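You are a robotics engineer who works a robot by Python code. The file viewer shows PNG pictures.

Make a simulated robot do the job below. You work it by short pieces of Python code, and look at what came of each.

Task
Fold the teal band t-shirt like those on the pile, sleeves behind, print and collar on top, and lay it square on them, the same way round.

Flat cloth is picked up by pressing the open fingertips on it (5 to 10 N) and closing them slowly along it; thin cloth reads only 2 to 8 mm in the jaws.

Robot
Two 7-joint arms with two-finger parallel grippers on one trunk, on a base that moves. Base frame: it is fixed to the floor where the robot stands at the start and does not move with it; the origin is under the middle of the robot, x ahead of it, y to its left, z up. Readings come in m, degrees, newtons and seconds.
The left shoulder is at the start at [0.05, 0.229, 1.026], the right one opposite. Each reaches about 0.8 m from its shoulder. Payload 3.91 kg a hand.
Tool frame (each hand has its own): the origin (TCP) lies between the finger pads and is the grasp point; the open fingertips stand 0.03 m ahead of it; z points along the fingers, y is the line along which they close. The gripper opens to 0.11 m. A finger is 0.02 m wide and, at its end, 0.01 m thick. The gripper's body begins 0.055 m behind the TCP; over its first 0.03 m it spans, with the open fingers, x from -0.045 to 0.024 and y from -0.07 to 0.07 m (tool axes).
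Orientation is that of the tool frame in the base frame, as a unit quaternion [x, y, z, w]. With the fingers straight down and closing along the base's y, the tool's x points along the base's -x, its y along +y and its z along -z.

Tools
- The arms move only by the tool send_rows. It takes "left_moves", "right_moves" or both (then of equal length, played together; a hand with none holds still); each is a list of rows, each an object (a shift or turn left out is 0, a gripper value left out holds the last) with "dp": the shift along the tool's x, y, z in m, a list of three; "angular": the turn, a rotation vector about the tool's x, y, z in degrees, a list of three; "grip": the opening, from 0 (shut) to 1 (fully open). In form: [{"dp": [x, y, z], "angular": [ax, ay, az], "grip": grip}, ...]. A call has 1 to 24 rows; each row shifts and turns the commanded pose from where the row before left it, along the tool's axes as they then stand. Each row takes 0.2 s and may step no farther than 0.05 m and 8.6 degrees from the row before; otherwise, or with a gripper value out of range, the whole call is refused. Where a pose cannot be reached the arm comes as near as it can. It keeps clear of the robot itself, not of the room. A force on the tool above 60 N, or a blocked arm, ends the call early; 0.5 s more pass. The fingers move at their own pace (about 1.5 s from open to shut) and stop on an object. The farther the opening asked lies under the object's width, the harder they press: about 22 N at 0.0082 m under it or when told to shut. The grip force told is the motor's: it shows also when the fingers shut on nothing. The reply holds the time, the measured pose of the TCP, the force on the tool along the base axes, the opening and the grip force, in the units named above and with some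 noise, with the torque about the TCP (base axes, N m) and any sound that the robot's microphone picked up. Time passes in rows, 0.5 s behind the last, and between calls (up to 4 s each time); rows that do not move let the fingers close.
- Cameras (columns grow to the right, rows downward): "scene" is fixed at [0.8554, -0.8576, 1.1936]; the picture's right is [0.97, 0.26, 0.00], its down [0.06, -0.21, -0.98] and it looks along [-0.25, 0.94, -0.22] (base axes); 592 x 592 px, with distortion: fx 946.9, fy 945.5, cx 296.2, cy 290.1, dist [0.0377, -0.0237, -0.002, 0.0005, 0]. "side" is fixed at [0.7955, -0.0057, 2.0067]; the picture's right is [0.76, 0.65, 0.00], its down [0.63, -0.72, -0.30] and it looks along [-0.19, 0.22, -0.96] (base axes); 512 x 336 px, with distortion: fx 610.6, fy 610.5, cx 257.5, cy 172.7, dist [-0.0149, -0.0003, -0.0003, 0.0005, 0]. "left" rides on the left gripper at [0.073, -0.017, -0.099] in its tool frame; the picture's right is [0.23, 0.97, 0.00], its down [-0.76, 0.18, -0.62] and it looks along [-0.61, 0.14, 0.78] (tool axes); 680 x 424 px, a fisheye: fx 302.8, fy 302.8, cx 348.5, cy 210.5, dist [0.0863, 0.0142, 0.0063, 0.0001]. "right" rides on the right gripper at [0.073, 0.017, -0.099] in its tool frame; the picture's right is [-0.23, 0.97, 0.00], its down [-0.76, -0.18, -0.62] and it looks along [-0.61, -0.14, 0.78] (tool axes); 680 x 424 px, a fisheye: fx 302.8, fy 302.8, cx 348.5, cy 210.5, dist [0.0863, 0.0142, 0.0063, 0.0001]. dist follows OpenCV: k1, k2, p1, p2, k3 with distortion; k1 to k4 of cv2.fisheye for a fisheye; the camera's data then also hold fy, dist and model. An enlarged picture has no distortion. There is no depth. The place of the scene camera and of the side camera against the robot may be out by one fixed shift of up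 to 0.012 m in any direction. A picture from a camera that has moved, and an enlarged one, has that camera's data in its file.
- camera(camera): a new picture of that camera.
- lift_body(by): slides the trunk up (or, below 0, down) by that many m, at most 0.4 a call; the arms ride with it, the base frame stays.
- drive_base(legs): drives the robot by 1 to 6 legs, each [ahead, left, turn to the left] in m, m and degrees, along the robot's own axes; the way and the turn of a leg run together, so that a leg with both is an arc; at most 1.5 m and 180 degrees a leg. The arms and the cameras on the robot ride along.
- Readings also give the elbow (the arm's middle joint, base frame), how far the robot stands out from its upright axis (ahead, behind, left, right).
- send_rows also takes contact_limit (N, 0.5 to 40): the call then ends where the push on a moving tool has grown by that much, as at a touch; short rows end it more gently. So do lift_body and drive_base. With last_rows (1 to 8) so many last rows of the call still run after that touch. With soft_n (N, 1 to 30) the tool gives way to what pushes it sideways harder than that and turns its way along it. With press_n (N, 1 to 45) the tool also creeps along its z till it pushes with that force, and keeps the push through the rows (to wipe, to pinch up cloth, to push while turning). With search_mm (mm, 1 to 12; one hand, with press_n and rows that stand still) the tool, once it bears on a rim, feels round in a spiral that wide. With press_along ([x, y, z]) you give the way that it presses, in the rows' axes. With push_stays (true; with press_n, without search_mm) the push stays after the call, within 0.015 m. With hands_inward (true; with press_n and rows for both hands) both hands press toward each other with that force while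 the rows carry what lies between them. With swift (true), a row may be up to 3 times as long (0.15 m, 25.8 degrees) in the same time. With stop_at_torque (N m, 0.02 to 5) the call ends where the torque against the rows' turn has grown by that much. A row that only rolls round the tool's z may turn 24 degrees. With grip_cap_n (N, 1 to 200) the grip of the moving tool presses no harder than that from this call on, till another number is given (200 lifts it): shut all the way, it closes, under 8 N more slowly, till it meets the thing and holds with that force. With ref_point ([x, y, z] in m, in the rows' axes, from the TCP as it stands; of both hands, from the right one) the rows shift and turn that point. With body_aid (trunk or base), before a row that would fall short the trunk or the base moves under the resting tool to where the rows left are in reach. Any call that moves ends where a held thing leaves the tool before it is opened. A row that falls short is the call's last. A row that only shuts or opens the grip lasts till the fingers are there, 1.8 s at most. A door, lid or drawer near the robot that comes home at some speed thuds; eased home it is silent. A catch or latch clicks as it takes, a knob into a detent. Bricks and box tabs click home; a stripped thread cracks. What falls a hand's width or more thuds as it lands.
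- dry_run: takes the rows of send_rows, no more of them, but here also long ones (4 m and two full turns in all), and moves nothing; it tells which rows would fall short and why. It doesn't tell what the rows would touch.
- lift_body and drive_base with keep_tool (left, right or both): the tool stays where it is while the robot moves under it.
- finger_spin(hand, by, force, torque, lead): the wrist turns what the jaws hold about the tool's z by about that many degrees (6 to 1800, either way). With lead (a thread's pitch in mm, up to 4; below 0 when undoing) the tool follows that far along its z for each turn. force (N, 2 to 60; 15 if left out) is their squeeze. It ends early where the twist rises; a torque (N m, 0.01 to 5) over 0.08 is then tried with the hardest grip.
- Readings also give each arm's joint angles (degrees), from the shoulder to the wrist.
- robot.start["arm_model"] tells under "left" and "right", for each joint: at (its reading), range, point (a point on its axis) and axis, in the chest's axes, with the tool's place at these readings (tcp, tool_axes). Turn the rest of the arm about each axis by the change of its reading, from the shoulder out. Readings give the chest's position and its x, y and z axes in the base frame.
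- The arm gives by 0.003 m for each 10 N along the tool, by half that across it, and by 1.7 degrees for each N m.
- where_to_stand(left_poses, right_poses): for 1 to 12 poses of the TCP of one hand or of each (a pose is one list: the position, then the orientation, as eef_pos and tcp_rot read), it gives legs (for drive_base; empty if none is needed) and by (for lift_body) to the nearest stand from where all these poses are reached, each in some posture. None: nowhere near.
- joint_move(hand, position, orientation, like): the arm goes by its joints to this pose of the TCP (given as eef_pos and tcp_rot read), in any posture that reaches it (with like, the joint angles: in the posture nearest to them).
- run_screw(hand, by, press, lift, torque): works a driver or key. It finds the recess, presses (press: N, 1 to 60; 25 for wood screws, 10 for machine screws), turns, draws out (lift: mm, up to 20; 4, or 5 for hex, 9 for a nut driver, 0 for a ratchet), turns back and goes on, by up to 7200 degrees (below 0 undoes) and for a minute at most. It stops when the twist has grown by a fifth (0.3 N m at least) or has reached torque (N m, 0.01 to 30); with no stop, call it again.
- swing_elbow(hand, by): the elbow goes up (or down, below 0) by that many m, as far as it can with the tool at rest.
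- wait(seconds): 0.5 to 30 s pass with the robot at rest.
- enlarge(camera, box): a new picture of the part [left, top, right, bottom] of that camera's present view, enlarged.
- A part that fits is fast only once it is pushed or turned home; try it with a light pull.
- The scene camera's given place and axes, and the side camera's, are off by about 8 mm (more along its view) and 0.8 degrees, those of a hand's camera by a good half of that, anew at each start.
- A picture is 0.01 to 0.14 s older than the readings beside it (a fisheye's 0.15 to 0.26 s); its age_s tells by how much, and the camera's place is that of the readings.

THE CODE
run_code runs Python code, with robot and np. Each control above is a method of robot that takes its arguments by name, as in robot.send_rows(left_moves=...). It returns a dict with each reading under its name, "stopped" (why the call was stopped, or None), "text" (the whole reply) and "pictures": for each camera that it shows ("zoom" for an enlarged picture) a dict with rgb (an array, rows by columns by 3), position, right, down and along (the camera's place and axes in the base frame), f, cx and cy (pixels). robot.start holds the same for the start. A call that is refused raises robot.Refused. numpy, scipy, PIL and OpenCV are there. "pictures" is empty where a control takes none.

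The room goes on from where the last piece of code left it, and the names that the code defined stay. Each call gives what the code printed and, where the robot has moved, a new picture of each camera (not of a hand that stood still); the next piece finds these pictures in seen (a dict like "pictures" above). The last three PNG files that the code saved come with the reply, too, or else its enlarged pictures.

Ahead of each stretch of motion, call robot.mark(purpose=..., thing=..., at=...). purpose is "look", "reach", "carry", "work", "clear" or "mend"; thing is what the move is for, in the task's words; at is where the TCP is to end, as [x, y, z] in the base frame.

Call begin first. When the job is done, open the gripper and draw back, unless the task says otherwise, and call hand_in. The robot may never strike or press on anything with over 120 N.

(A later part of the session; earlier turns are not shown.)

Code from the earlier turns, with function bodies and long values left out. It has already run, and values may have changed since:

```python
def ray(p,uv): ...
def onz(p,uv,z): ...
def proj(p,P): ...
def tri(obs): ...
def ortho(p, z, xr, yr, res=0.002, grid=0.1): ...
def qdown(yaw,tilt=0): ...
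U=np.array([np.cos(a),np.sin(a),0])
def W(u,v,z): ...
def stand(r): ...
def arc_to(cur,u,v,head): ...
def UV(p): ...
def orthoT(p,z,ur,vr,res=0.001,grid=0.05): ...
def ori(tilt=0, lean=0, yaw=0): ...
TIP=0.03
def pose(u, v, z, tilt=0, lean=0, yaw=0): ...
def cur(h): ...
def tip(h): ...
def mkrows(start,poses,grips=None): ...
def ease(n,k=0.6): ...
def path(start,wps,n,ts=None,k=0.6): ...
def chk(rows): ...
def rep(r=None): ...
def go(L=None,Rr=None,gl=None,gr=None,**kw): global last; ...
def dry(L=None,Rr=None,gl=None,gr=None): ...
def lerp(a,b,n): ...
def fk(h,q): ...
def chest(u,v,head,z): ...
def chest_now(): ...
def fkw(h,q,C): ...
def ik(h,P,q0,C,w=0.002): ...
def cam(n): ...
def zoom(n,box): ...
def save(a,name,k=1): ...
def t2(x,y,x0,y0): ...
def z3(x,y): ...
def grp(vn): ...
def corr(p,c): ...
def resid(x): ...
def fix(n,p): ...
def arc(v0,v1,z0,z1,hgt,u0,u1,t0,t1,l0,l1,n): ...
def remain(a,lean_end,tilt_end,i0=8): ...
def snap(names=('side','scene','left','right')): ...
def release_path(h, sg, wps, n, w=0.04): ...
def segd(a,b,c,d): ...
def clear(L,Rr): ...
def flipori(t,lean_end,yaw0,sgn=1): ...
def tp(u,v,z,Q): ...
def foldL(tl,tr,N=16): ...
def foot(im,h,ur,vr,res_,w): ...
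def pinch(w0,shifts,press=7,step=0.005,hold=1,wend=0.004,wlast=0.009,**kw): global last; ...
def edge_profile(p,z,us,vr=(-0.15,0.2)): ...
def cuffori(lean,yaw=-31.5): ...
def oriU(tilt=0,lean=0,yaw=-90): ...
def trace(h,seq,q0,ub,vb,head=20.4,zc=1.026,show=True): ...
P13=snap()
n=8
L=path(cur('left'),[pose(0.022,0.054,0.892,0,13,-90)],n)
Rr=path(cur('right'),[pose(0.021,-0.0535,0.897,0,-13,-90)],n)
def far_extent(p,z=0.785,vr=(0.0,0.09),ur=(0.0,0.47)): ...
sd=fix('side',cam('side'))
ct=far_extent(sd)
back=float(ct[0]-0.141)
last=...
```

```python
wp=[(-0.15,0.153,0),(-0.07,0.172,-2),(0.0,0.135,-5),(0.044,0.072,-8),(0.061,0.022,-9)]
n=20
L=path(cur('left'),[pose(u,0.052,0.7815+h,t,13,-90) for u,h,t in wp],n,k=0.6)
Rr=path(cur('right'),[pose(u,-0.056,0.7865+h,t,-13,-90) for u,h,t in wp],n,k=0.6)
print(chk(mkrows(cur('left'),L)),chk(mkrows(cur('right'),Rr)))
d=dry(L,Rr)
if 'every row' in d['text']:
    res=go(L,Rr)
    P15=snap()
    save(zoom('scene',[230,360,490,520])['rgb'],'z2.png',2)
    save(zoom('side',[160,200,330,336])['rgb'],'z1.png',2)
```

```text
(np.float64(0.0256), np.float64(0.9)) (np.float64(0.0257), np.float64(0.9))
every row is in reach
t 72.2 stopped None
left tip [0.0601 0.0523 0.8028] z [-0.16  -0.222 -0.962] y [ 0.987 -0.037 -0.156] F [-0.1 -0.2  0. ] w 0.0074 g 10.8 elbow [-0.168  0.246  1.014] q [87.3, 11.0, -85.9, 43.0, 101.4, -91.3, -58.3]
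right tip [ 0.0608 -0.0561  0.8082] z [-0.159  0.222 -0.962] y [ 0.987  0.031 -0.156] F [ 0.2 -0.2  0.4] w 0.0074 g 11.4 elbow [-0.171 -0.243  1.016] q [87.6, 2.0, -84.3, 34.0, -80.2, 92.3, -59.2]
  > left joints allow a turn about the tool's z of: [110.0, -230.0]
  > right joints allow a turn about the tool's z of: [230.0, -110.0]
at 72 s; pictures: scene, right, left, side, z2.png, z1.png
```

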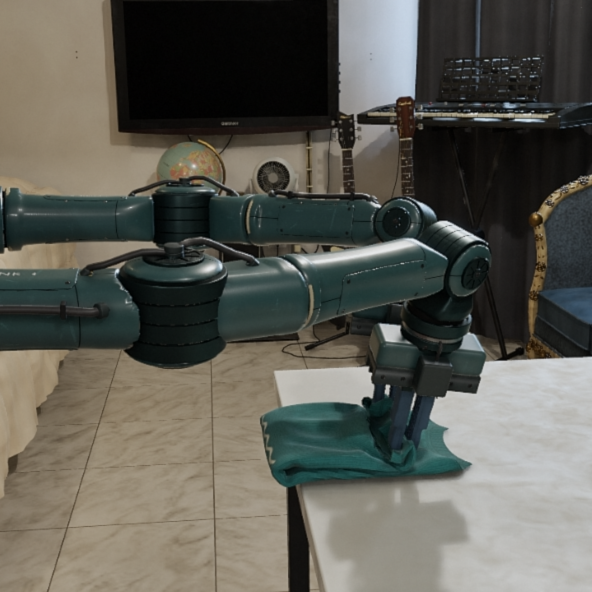

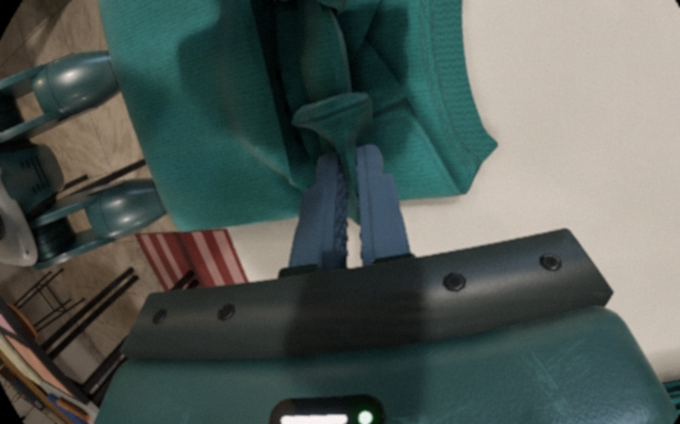

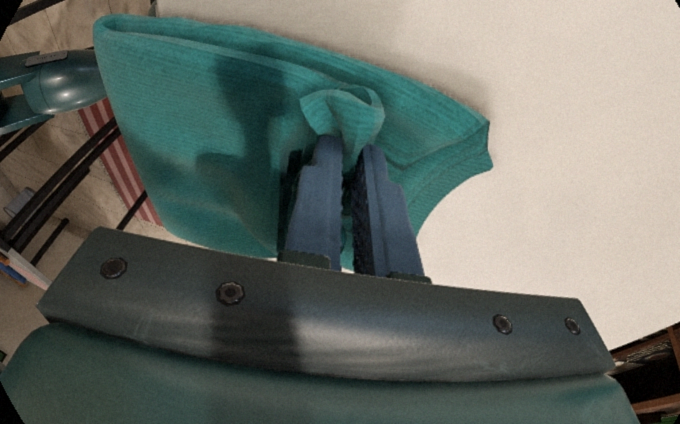

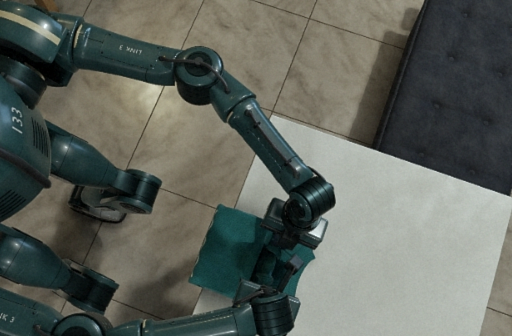

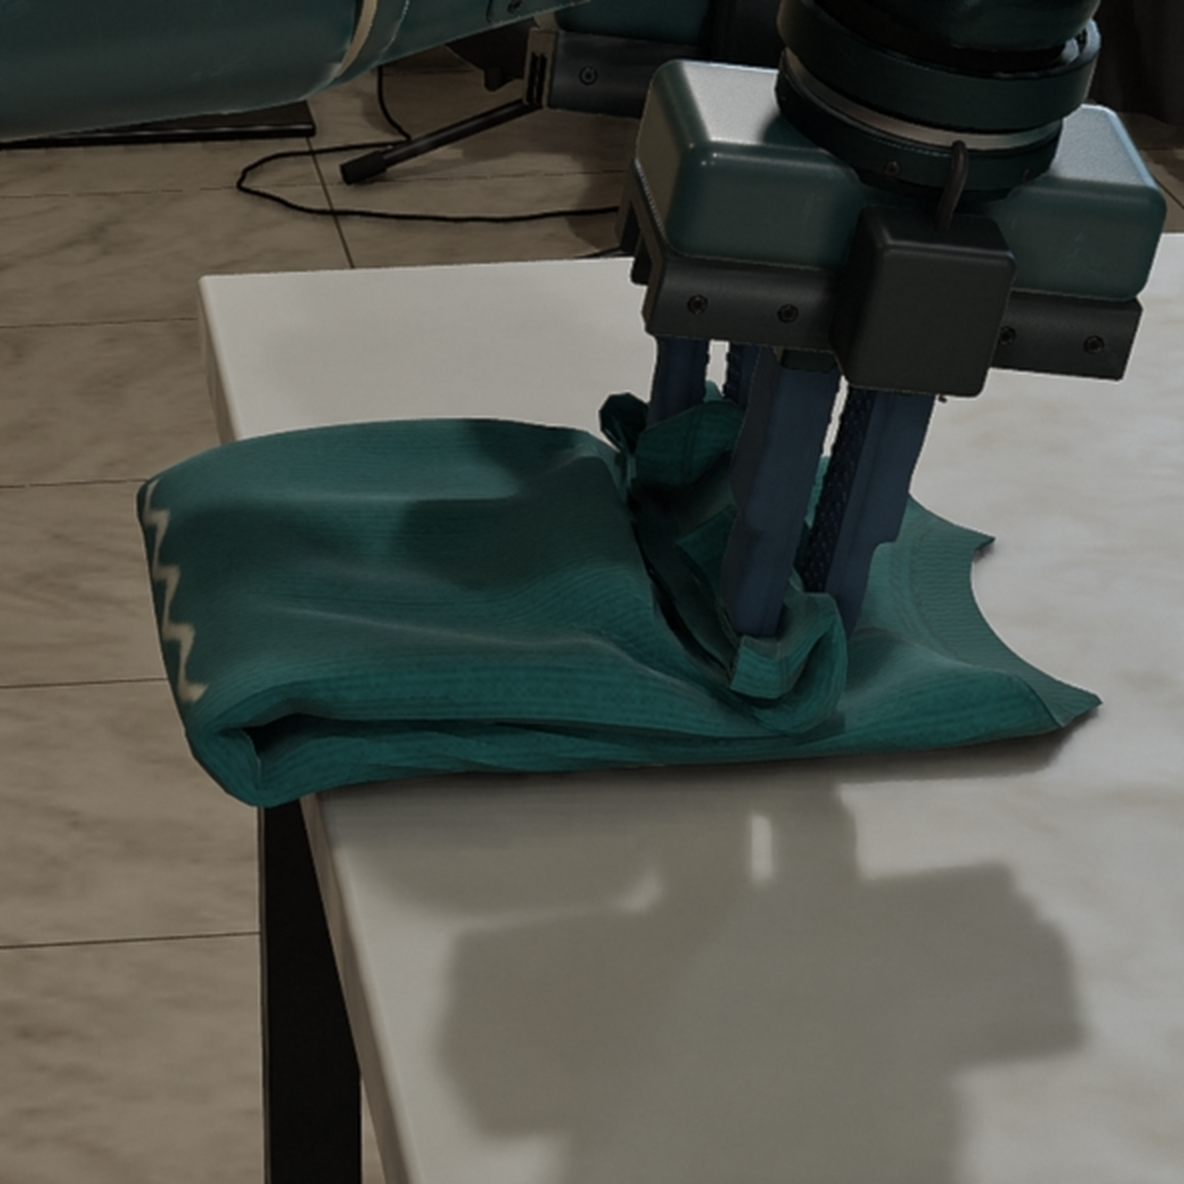

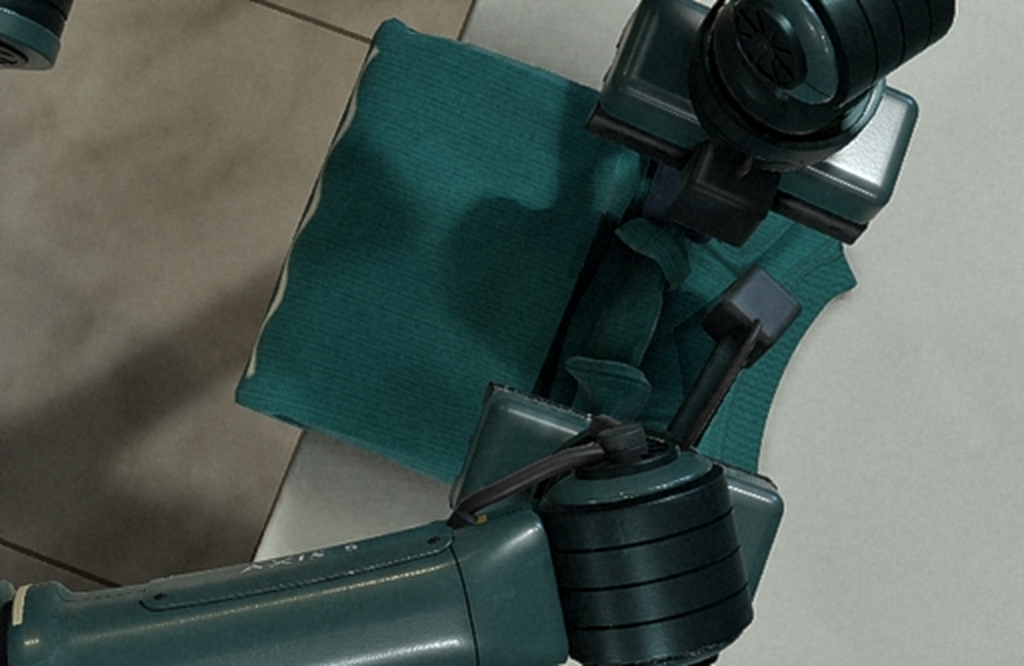

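```python
def nearpose(h,un,hh,w,tilt):
    sg=1 if h=='left' else -1; Q=ori(tilt,13*sg,-90); z0=0.777 if h=='left' else 0.785; v=0.052 if h=='left' else -0.056
    pn=W(un,v,z0+hh+0.008*np.sin(np.radians(max(tilt,0))))
    return pn+Q.apply([0,w/2+0.002,-TIP]),Q
seq=[(0.050,0.027,0.018,-8),(0.042,0.031,0.032,-4),(0.032,0.031,0.046,1),(0.024,0.026,0.058,6),(0.022,0.019,0.06,10),(0.028,0.0165,0.06,13)]
seq+=lerp((0.028,0.0165,0.06,13),(0.118,0.012,0.06,24),11)
seq+=[(0.126,0.017,0.06,25),(0.130,0.03,0.06,26),(0.128,0.05,0.06,27)]
L=[nearpose('left',*x) for x in seq]; Rr=[nearpose('right',*x) for x in seq]; g=[x[2]/0.11 for x in seq]
L+=path(L[-1],[pose(0.11,0.11,0.90,22,14,-90)],4,k=0.3); Rr+=path(Rr[-1],[pose(0.09,-0.07,0.905,30,-10,-90)],4,k=0.3); g+=[g[-1]]*4
print(len(L),chk(mkrows(cur('left'),L)),chk(mkrows(cur('right'),Rr)))
save(orthoT(P15['side'],0.792,(-0.13,0.18),(-0.13,0.13),0.0005,0.02),'o.png',1.3)
d=dry(L,Rr,g,g)
if 'every row' in d['text']:
    robot.mark(purpose='clear',thing='hem of the teal t-shirt, stroking it flat',at=[float(x) for x in L[-1][0]])
    res=go(L,Rr,g,g)
    P16=snap()
    save(zoom('scene',[230,360,490,520])['rgb'],'z2.png',2)
    save(zoom('side',[160,200,330,336])['rgb'],'z1.png',2)
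```

```text
24 (np.float64(0.0252), np.float64(5.0)) (np.float64(0.0239), np.float64(5.0))
every row is in reach
t 78.2 stopped None
left tip [0.1108 0.1103 0.9   ] z [ 0.376 -0.22  -0.9  ] y [0.927 0.092 0.365] F [-0.  -0.3 -0.5] w 0.06 g 0.1 elbow [-0.201  0.35   1.056] q [96.6, 31.0, -86.9, 73.6, 87.6, -72.6, -43.0]
right tip [ 0.0907 -0.0704  0.9055] z [ 0.503  0.15  -0.851] y [ 0.864 -0.086  0.495] F [ 0.3 -0.2 -0.3] w 0.0603 g 0.0 elbow [-0.192 -0.349  1.066] q [98.4, 22.0, -89.7, 81.2, -104.6, 71.3, -25.8]
  > left joints allow a turn about the tool's z of: [120.0, -210.0]
  > right joints allow a turn about the tool's z of: [230.0, -140.0]
at 78 s; pictures: scene, right, left, side, o.png, z2.png, z1.png
```

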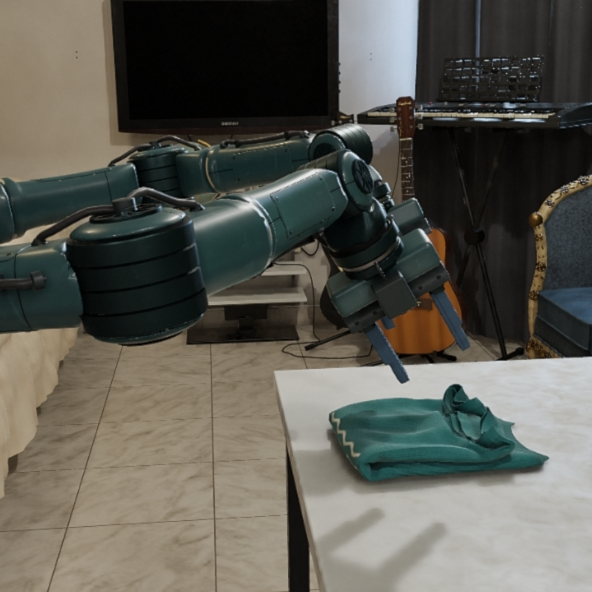

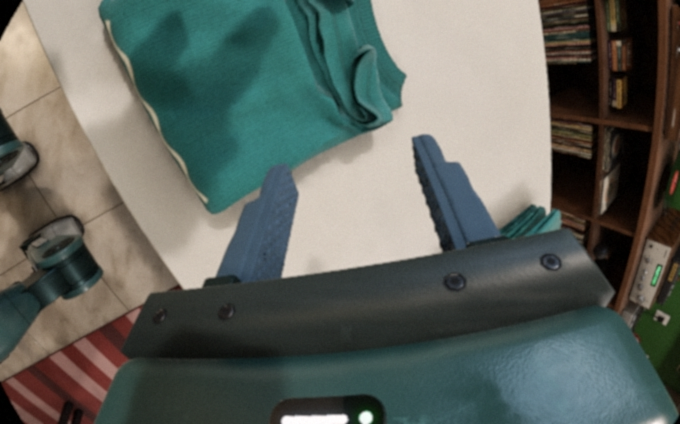

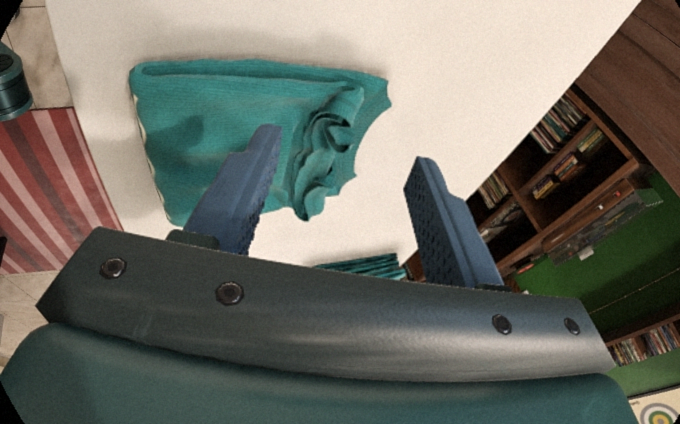

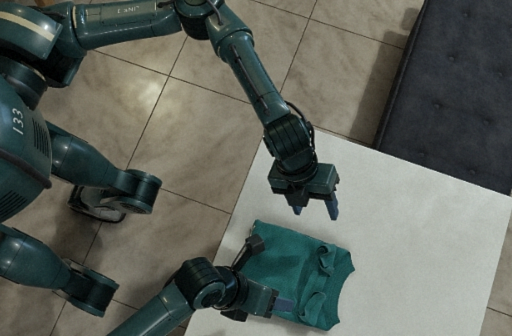

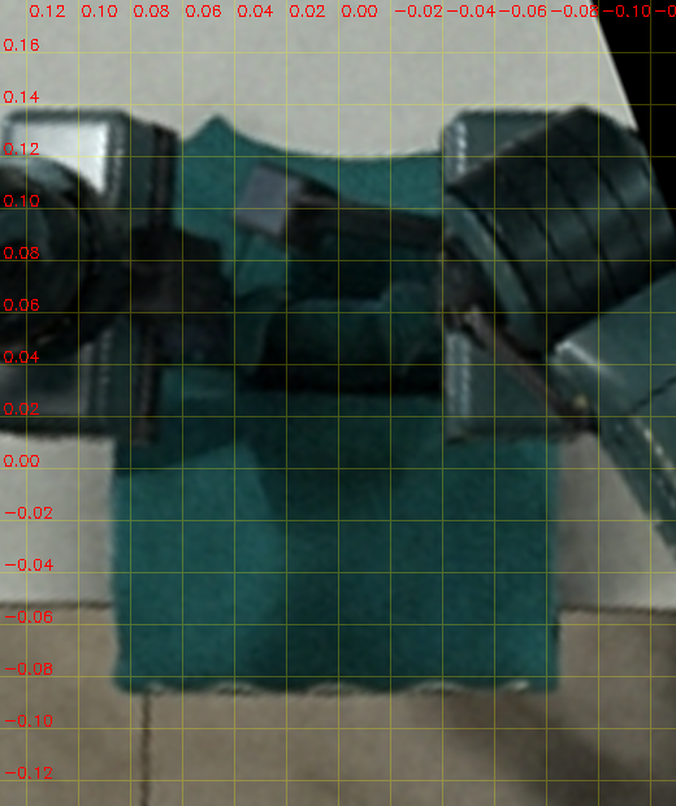

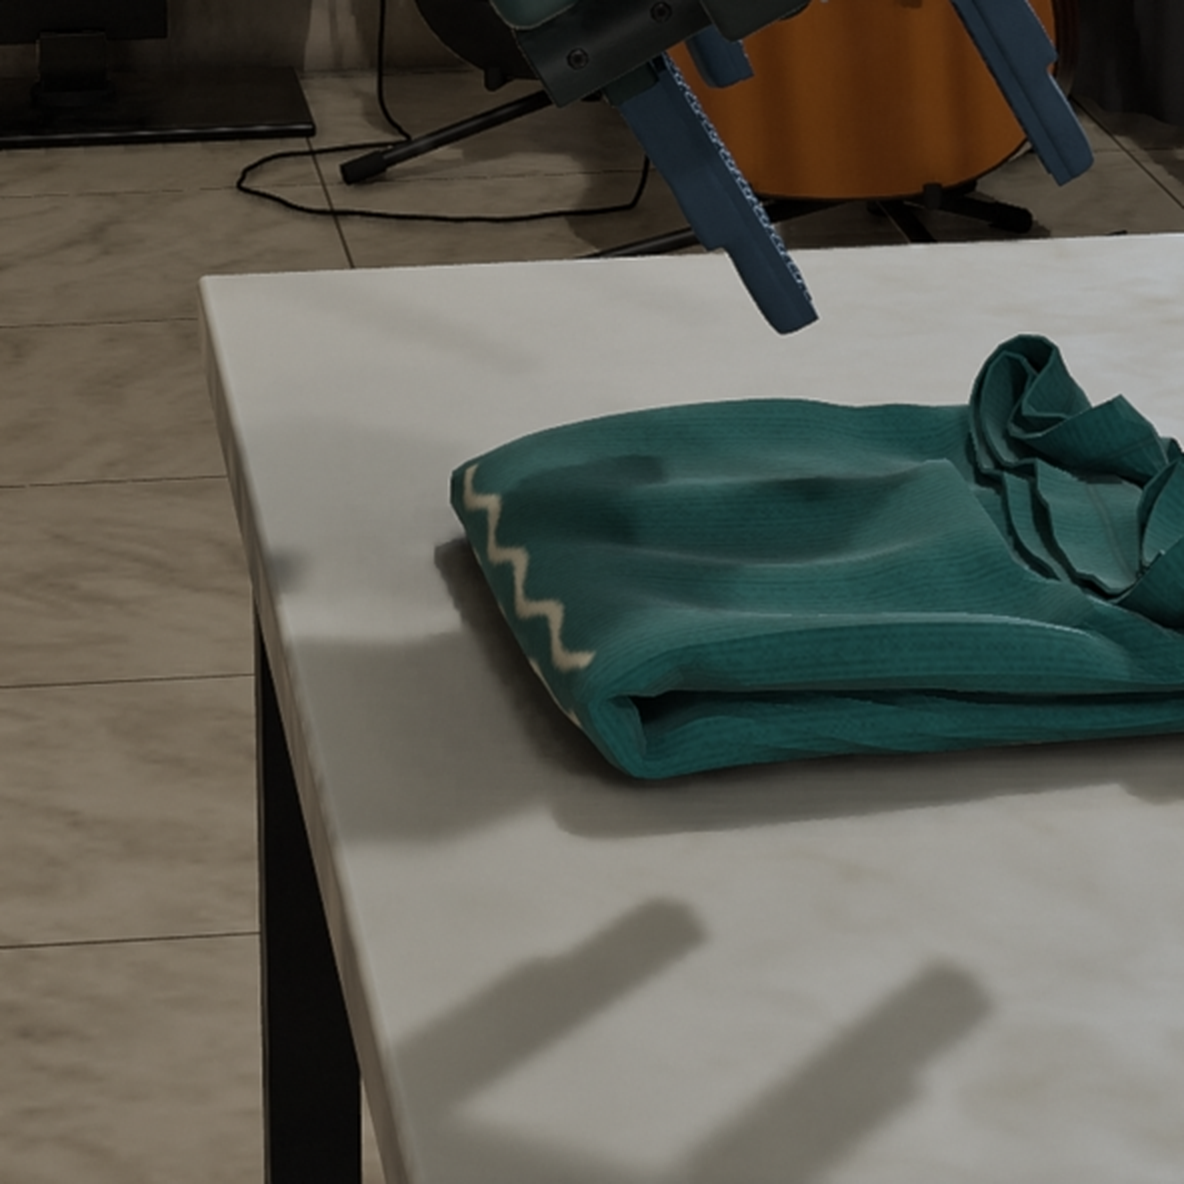

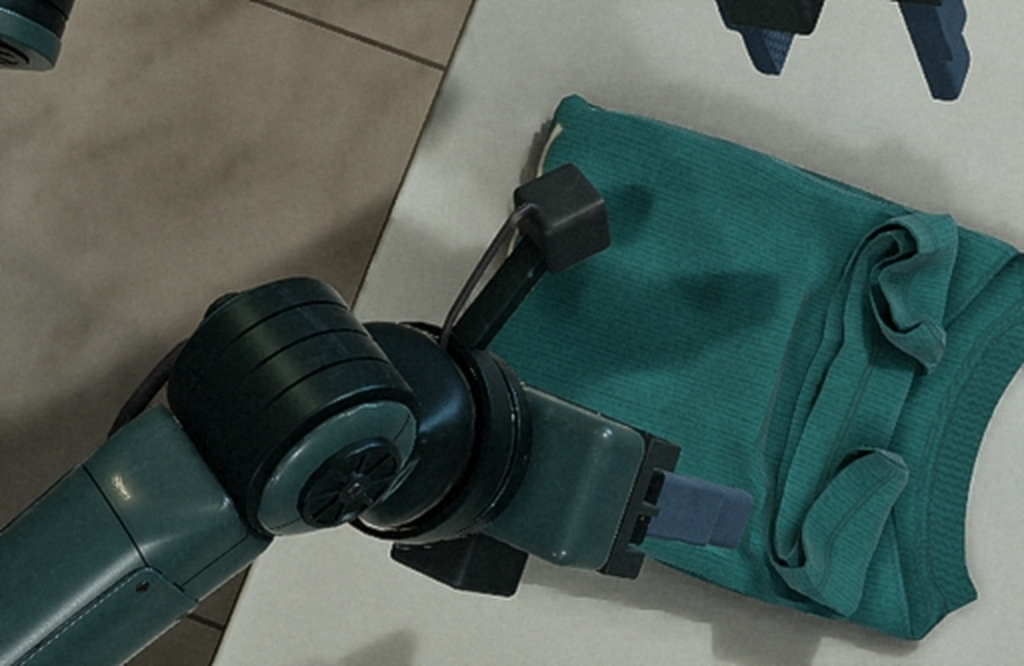

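```python
zs=fix('side',zoom('side',[235,210,365,336])); zc=fix('scene',zoom('scene',[410,370,560,490]))
save(orthoT(zs,0.80,(-0.04,0.26),(-0.12,0.12),0.0003,0.02),'o.png')
save(zc['rgb'],'z2.png',1.8)
zl=fix('left',zoom('left',[270,65,400,230])); zr=fix('right',zoom('right',[270,0,420,150]))
save(np.hstack([zl['rgb'],zr['rgb']]),'z1.png')
print(zc['rgb'].shape)
```

```text
(592, 592, 3)
at 78 s; pictures: o.png, z2.png, z1.png
```

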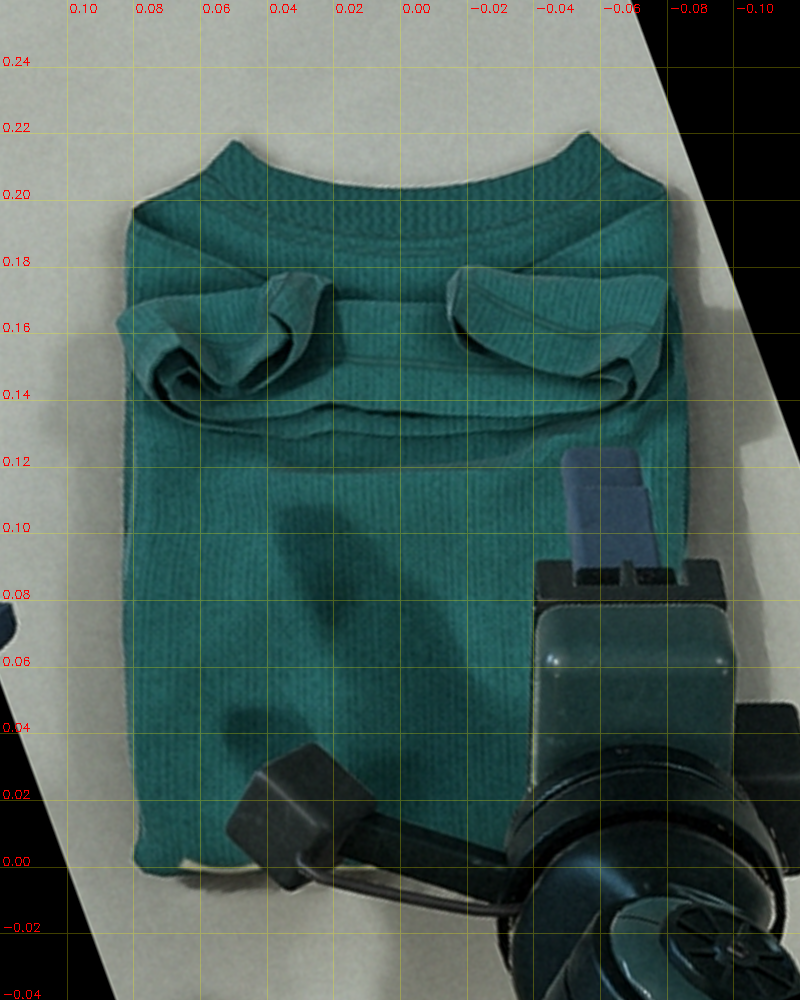

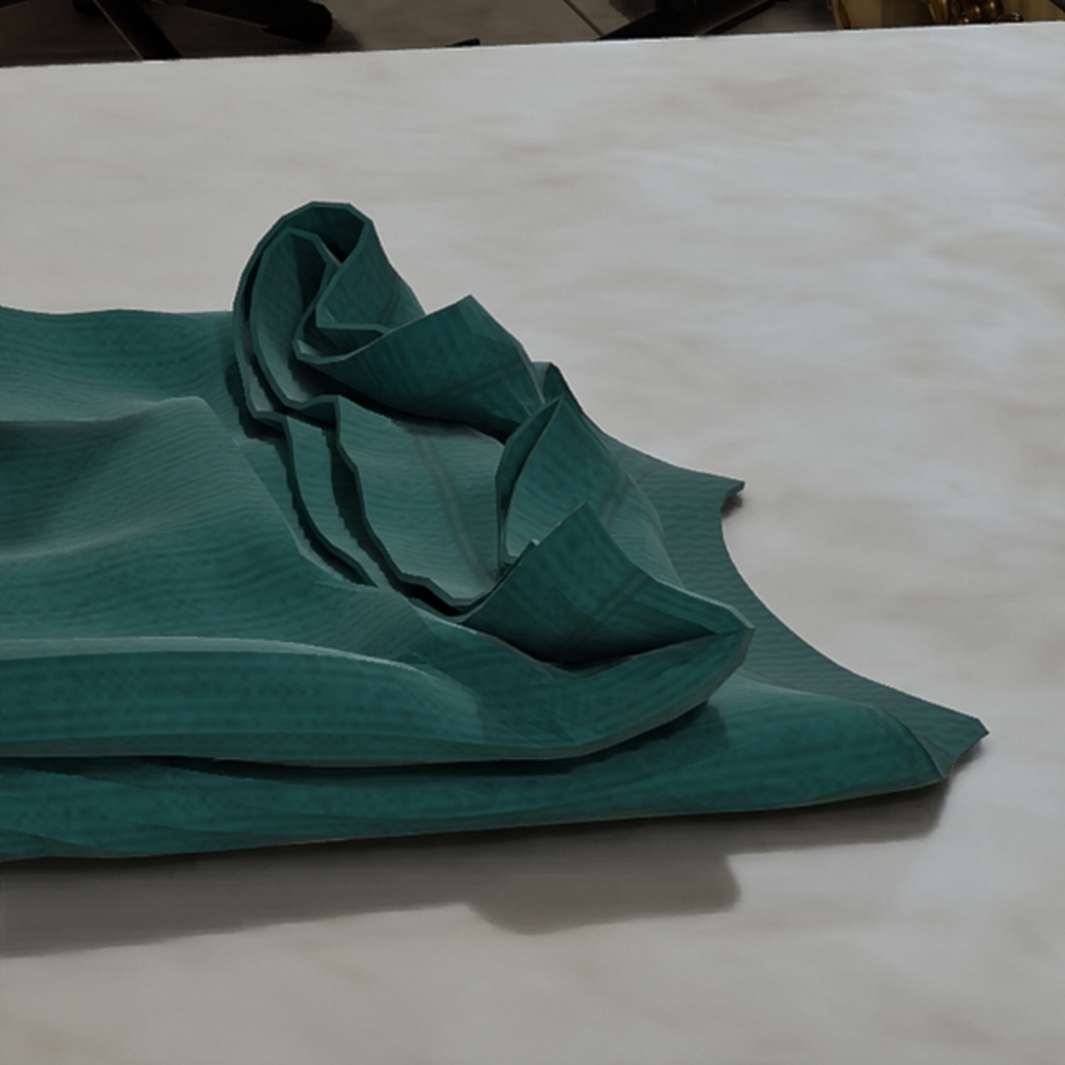

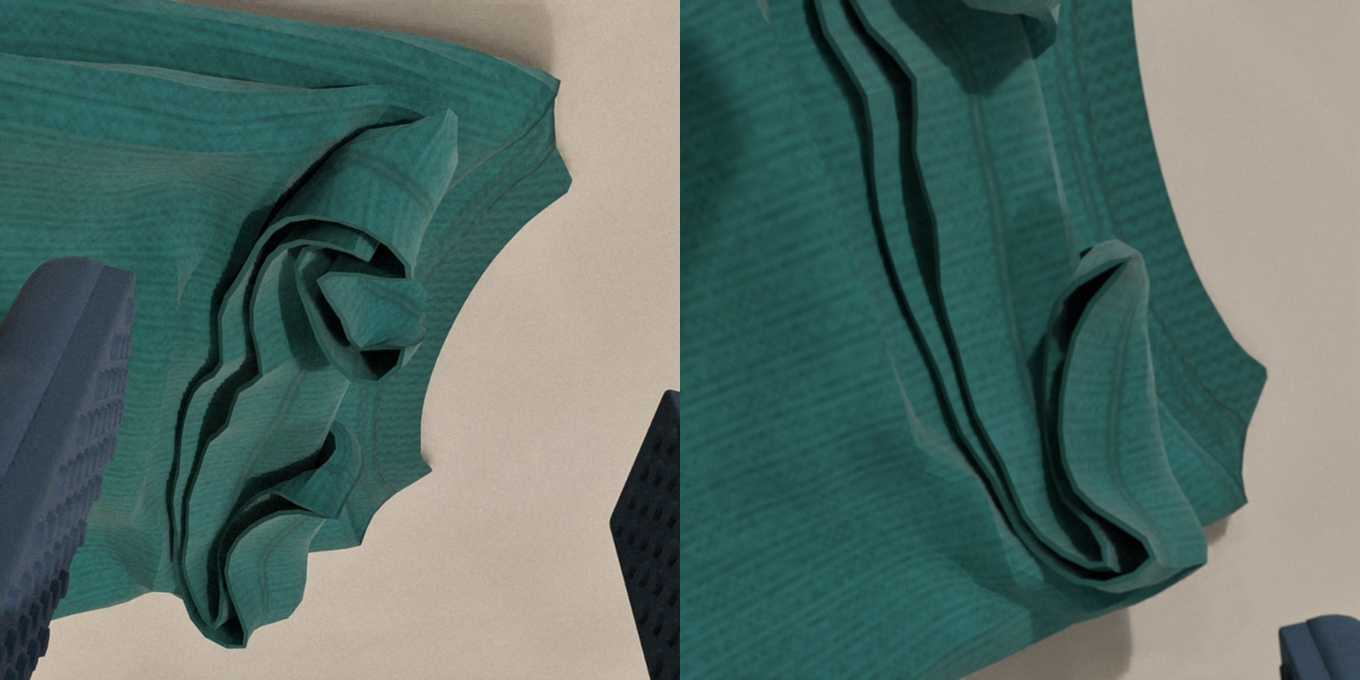

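```python
n=14
Rr=path(cur('right'),[pose(0.062,-0.012,0.85,40,-2,-18),pose(0.055,-0.003,0.806,42,0,0)],n,ts=[0,0.72,1],k=0.3)
L=path(cur('left'),[pose(0.09,0.17,0.89,12,6,-135),pose(0.06,0.17,0.87,4,0,-178)],n,k=0.3)
gr=list(np.linspace(0.06,0.08,n+1)[1:]/0.11); gl=list(np.linspace(0.06,0.085,n+1)[1:]/0.11)
print(chk(mkrows(cur('left'),L)),chk(mkrows(cur('right'),Rr)),clear(L,Rr))
L2=[L[-1],pose(0.032,0.05,0.85,0,0,-180),pose(0.03,-0.003,0.79,0,0,-180),pose(0.125,-0.003,0.79,16,0,-180)]
R2=[pose(-0.027,-0.003,0.798,42,0,0)]*4
print(clear(L2,R2))
d=dry(L+L2,Rr+R2)
```

```text
(np.float64(0.0094), np.float64(8.43)) (np.float64(0.0116), np.float64(8.8)) [0.184, 0.187, 0.19, 0.192, 0.194, 0.195, 0.194, 0.192, 0.19, 0.188, 0.186, 0.184, 0.182, 0.179]
[0.207, 0.095, 0.057, 0.144]
every row is in reach
at 78 s; pictures: scene, side
```

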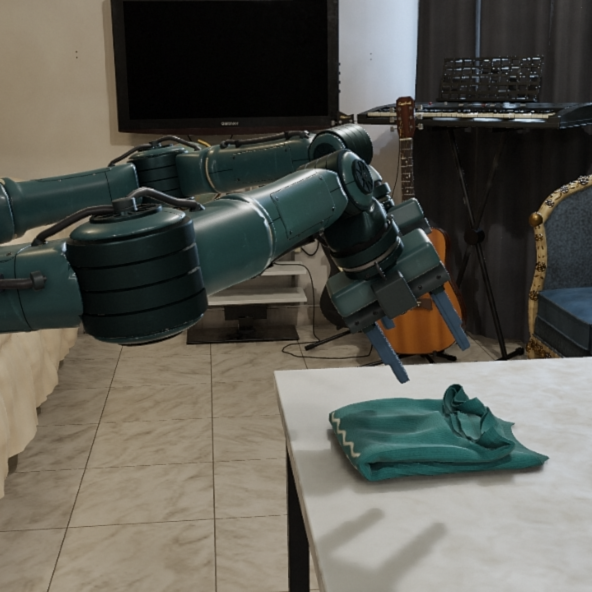

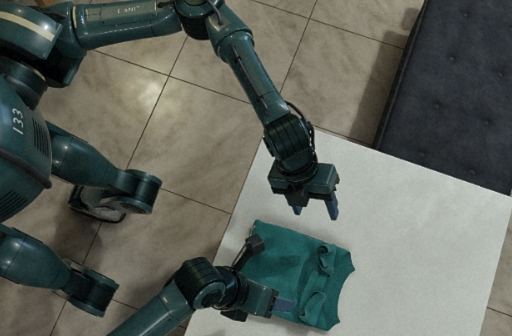

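```python
n=16
Rr=path(cur('right'),[pose(0.062,-0.012,0.85,40,-2,-18),pose(0.055,-0.003,0.805,42,0,0)],n,ts=[0,0.74,1],k=0.3)
L=path(cur('left'),[pose(0.09,0.17,0.89,12,6,-135),pose(0.06,0.17,0.87,4,0,-178)],n,k=0.3)
gr=list(np.linspace(0.06,0.08,n+1)[1:]/0.11); gl=list(np.linspace(0.06,0.085,n+1)[1:]/0.11)
print(chk(mkrows(cur('left'),L)),chk(mkrows(cur('right'),Rr)))
robot.mark(purpose='mend',thing='slide the folded teal t-shirt back to the table edge and hold it',at=[float(x) for x in pose(-0.027,-0.003,0.798,42)[0]])
res=go(L,Rr,gl,gr)
p,Q=cur('right'); dn=[float(x) for x in Q.inv().apply([0,0,-1])]
Rr=[(p,Q)]*5+[(p-0.081*t*U,Q) for t in ease(12)]+[(p-0.081*U,Q)]
res=go(None,Rr,press_n=5,press_along=dn,push_stays=True)
P17=snap()
save(zoom('scene',[230,350,490,520])['rgb'],'z2.png',2)
zs=fix('side',zoom('side',[170,190,340,336])); save(orthoT(zs,0.80,(-0.12,0.18),(-0.12,0.12),0.0004,0.02),'o.png')
```

```text
(np.float64(0.0082), np.float64(7.41)) (np.float64(0.0112), np.float64(7.5))
t 82.0 stopped None
left tip [0.0596 0.17   0.8692] z [ 0.072 -0.004 -0.997] y [ 0.028 -1.     0.006] F [ 0.2 -0.2 -0.3] w 0.086 g 0.0 elbow [-0.199  0.345  1.062] q [97.8, 30.2, -91.5, 68.9, 92.9, -91.4, -138.9]
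right tip [ 0.0543 -0.0034  0.8047] z [ 0.669 -0.004 -0.743] y [ 0.001  1.    -0.005] F [ 0.3 -0.3  0.7] w 0.0791 g 0.0 elbow [-0.176 -0.272  1.073] q [100.2, 7.2, -112.9, 88.8, -124.2, 66.0, -85.0]
  > left joints allow a turn about the tool's z of: [30.0, -310.0]
  > right joints allow a turn about the tool's z of: [290.0, -100.0]
t 86.0 stopped None
left tip [0.0596 0.1703 0.8696] z [ 0.075 -0.002 -0.997] y [ 0.033 -0.999  0.004] F [ 0.1 -0.1 -0.3] w 0.086 g 0.2 elbow [-0.199  0.345  1.062] q [97.8, 30.2, -91.5, 68.9, 92.9, -91.3, -138.8]
right tip [-0.0257 -0.0037  0.7983] z [ 0.671 -0.001 -0.741] y [ 0.001  1.    -0.001] F [ 1.9 -0.5  4.2] w 0.0791 g 0.2 elbow [-0.177 -0.28   1.079] q [101.5, 8.6, -113.2, 106.0, -128.3, 75.0, -71.5]
  > right joints allow a turn about the tool's z of: [280.0, -120.0]
at 86 s; pictures: scene, right, left, side, z2.png, o.png
```

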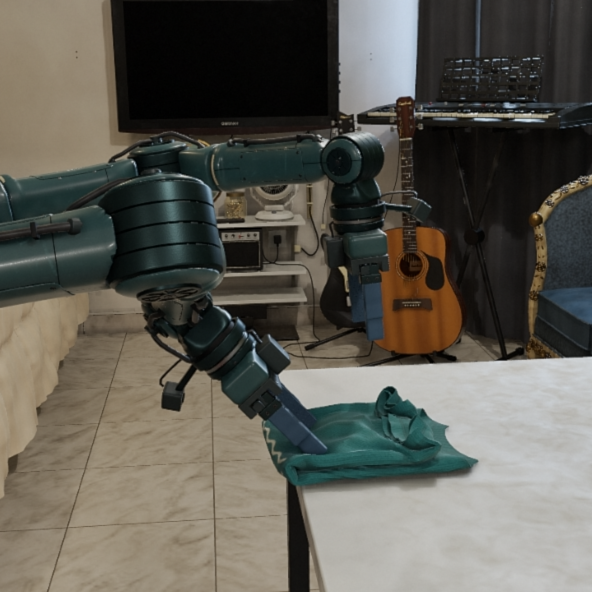

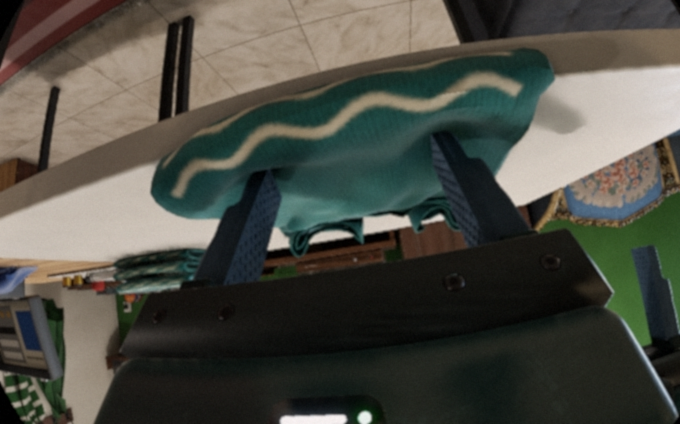

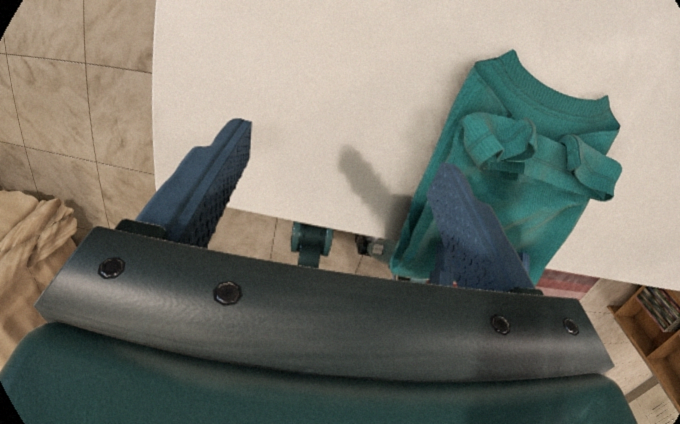

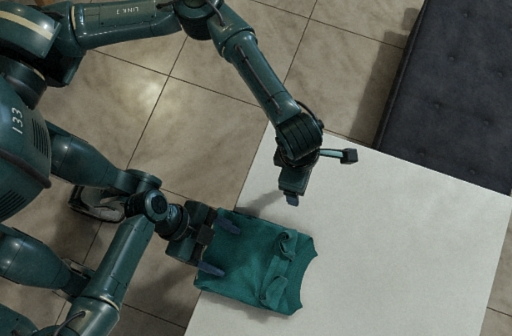

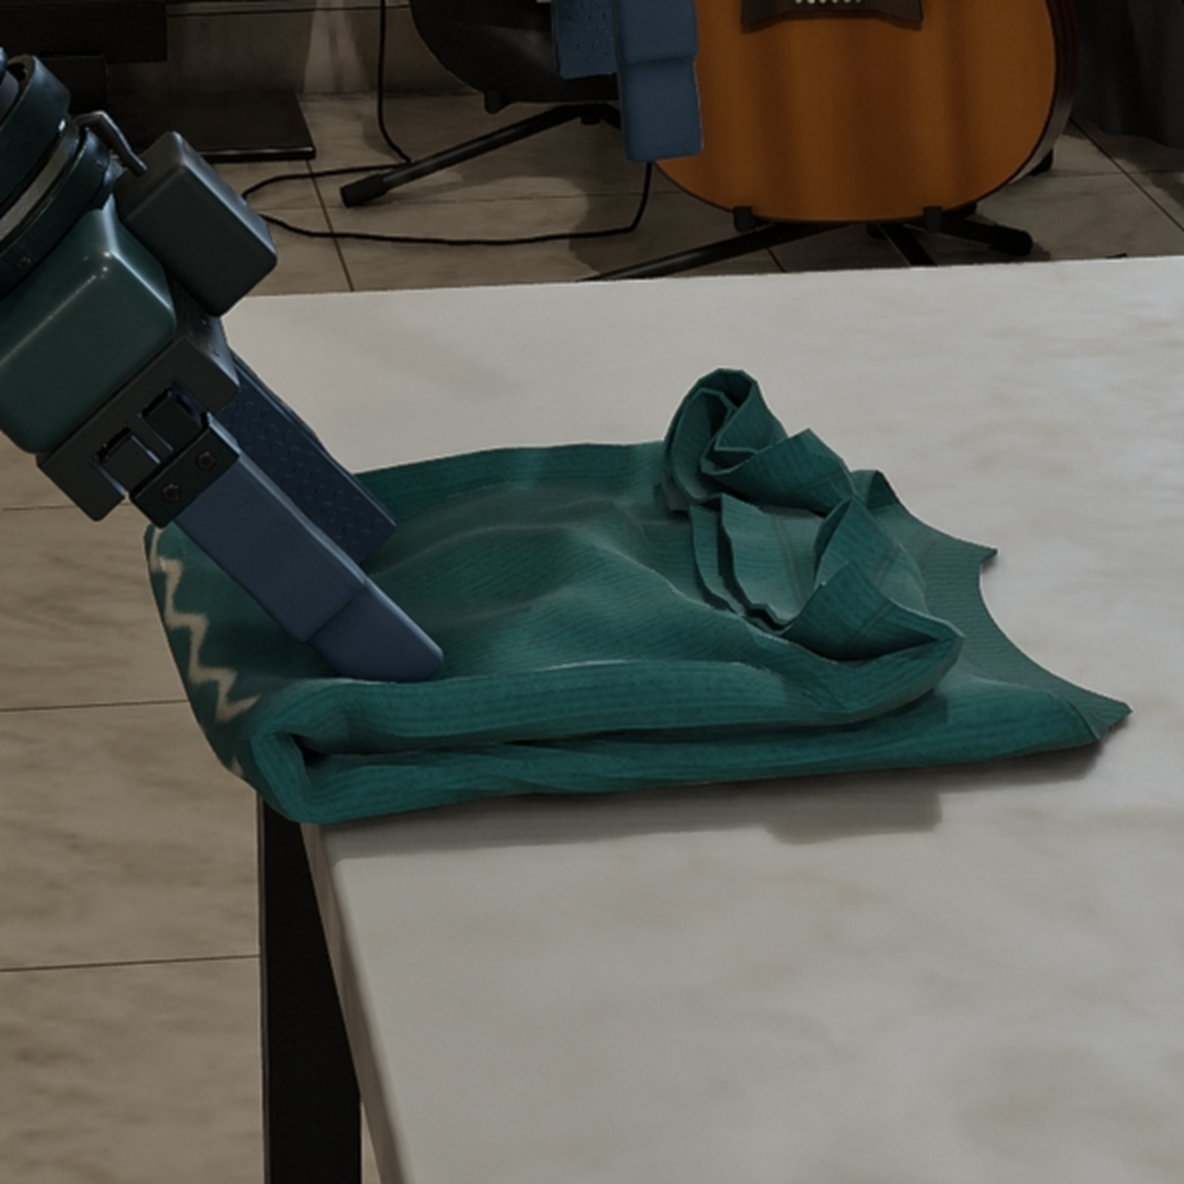

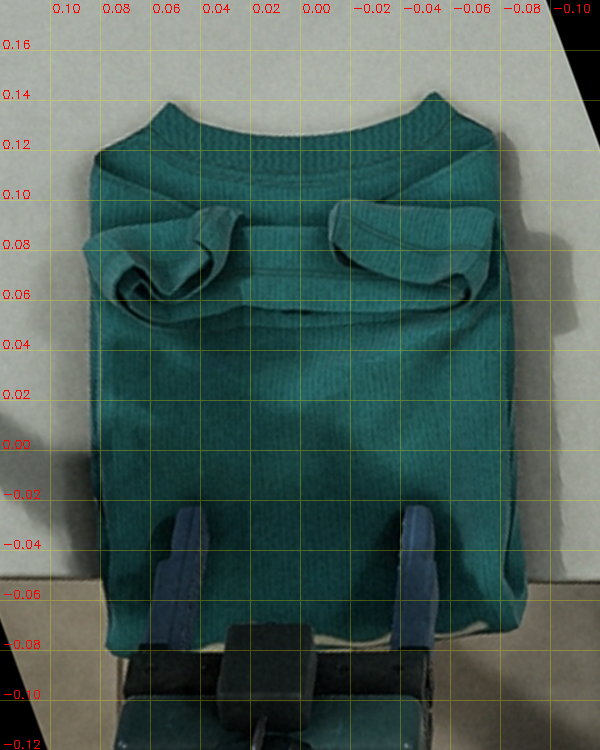

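```python
L=path(cur('left'),[pose(0.042,0.04,0.858,0,0,-180),pose(0.036,0.0,0.83,0,0,-180),pose(0.034,0.0,0.7905,0,0,-180)],12,k=0.5)
d=dry(L)
robot.mark(purpose='mend',thing='stroke the turned-back hem of the teal t-shirt flat',at=[float(x) for x in pose(0.13,0,0.79,16,0,-180)[0]])
res=go(L)
if res['stopped'] is None and abs(last['left_wrist_force'][2])<4:
    L=[pose(*w) for w in lerp((0.034,0,0.7905,0,0,-180),(0.128,0,0.7905,16,0,-180),12)]
    res=go(L,contact_limit=4)
    save(zoom('scene',[230,350,490,520])['rgb'],'z2.png',2)
```

```text
every row is in reach
t 89.2 stopped None
left tip [ 0.0338 -0.0005  0.791 ] z [ 0.  0. -1.] y [ 0.002 -1.     0.   ] F [ 0.4 -0.   0.5] w 0.0846 g 0.0 elbow [-0.166  0.224  1.023] q [89.7, 6.9, -92.7, 58.3, 91.2, -87.5, -127.9]
right tip [-0.0259 -0.0032  0.7982] z [ 0.672 -0.004 -0.74 ] y [ 0.002  1.    -0.003] F [ 1.9 -0.9  5.4] w 0.0791 g 0.1 elbow [-0.177 -0.28   1.079] q [101.4, 8.5, -113.2, 106.0, -128.4, 75.1, -71.4]
  > left joints allow a turn about the tool's z of: [40.0, -300.0]
t 93.1 stopped None
left tip [0.1279 0.0003 0.7899] z [ 0.273 -0.003 -0.962] y [-0.003 -1.     0.002] F [-0.  -0.6  0.4] w 0.0846 g 0.0 elbow [-0.167  0.188  1.02 ] q [88.8, 0.3, -94.2, 42.0, 81.6, -74.5, -136.1]
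right tip [-0.0259 -0.0032  0.7982] z [ 0.672 -0.004 -0.74 ] y [ 0.002  1.    -0.003] F [ 1.8 -0.9  5.5] w 0.0791 g 0.0 elbow [-0.177 -0.279  1.08 ] q [101.1, 8.4, -113.5, 105.9, -128.8, 75.0, -71.2]
  > left joints allow a turn about the tool's z of: [30.0, -310.0]
at 93 s; pictures: scene, left, side, z2.png
```

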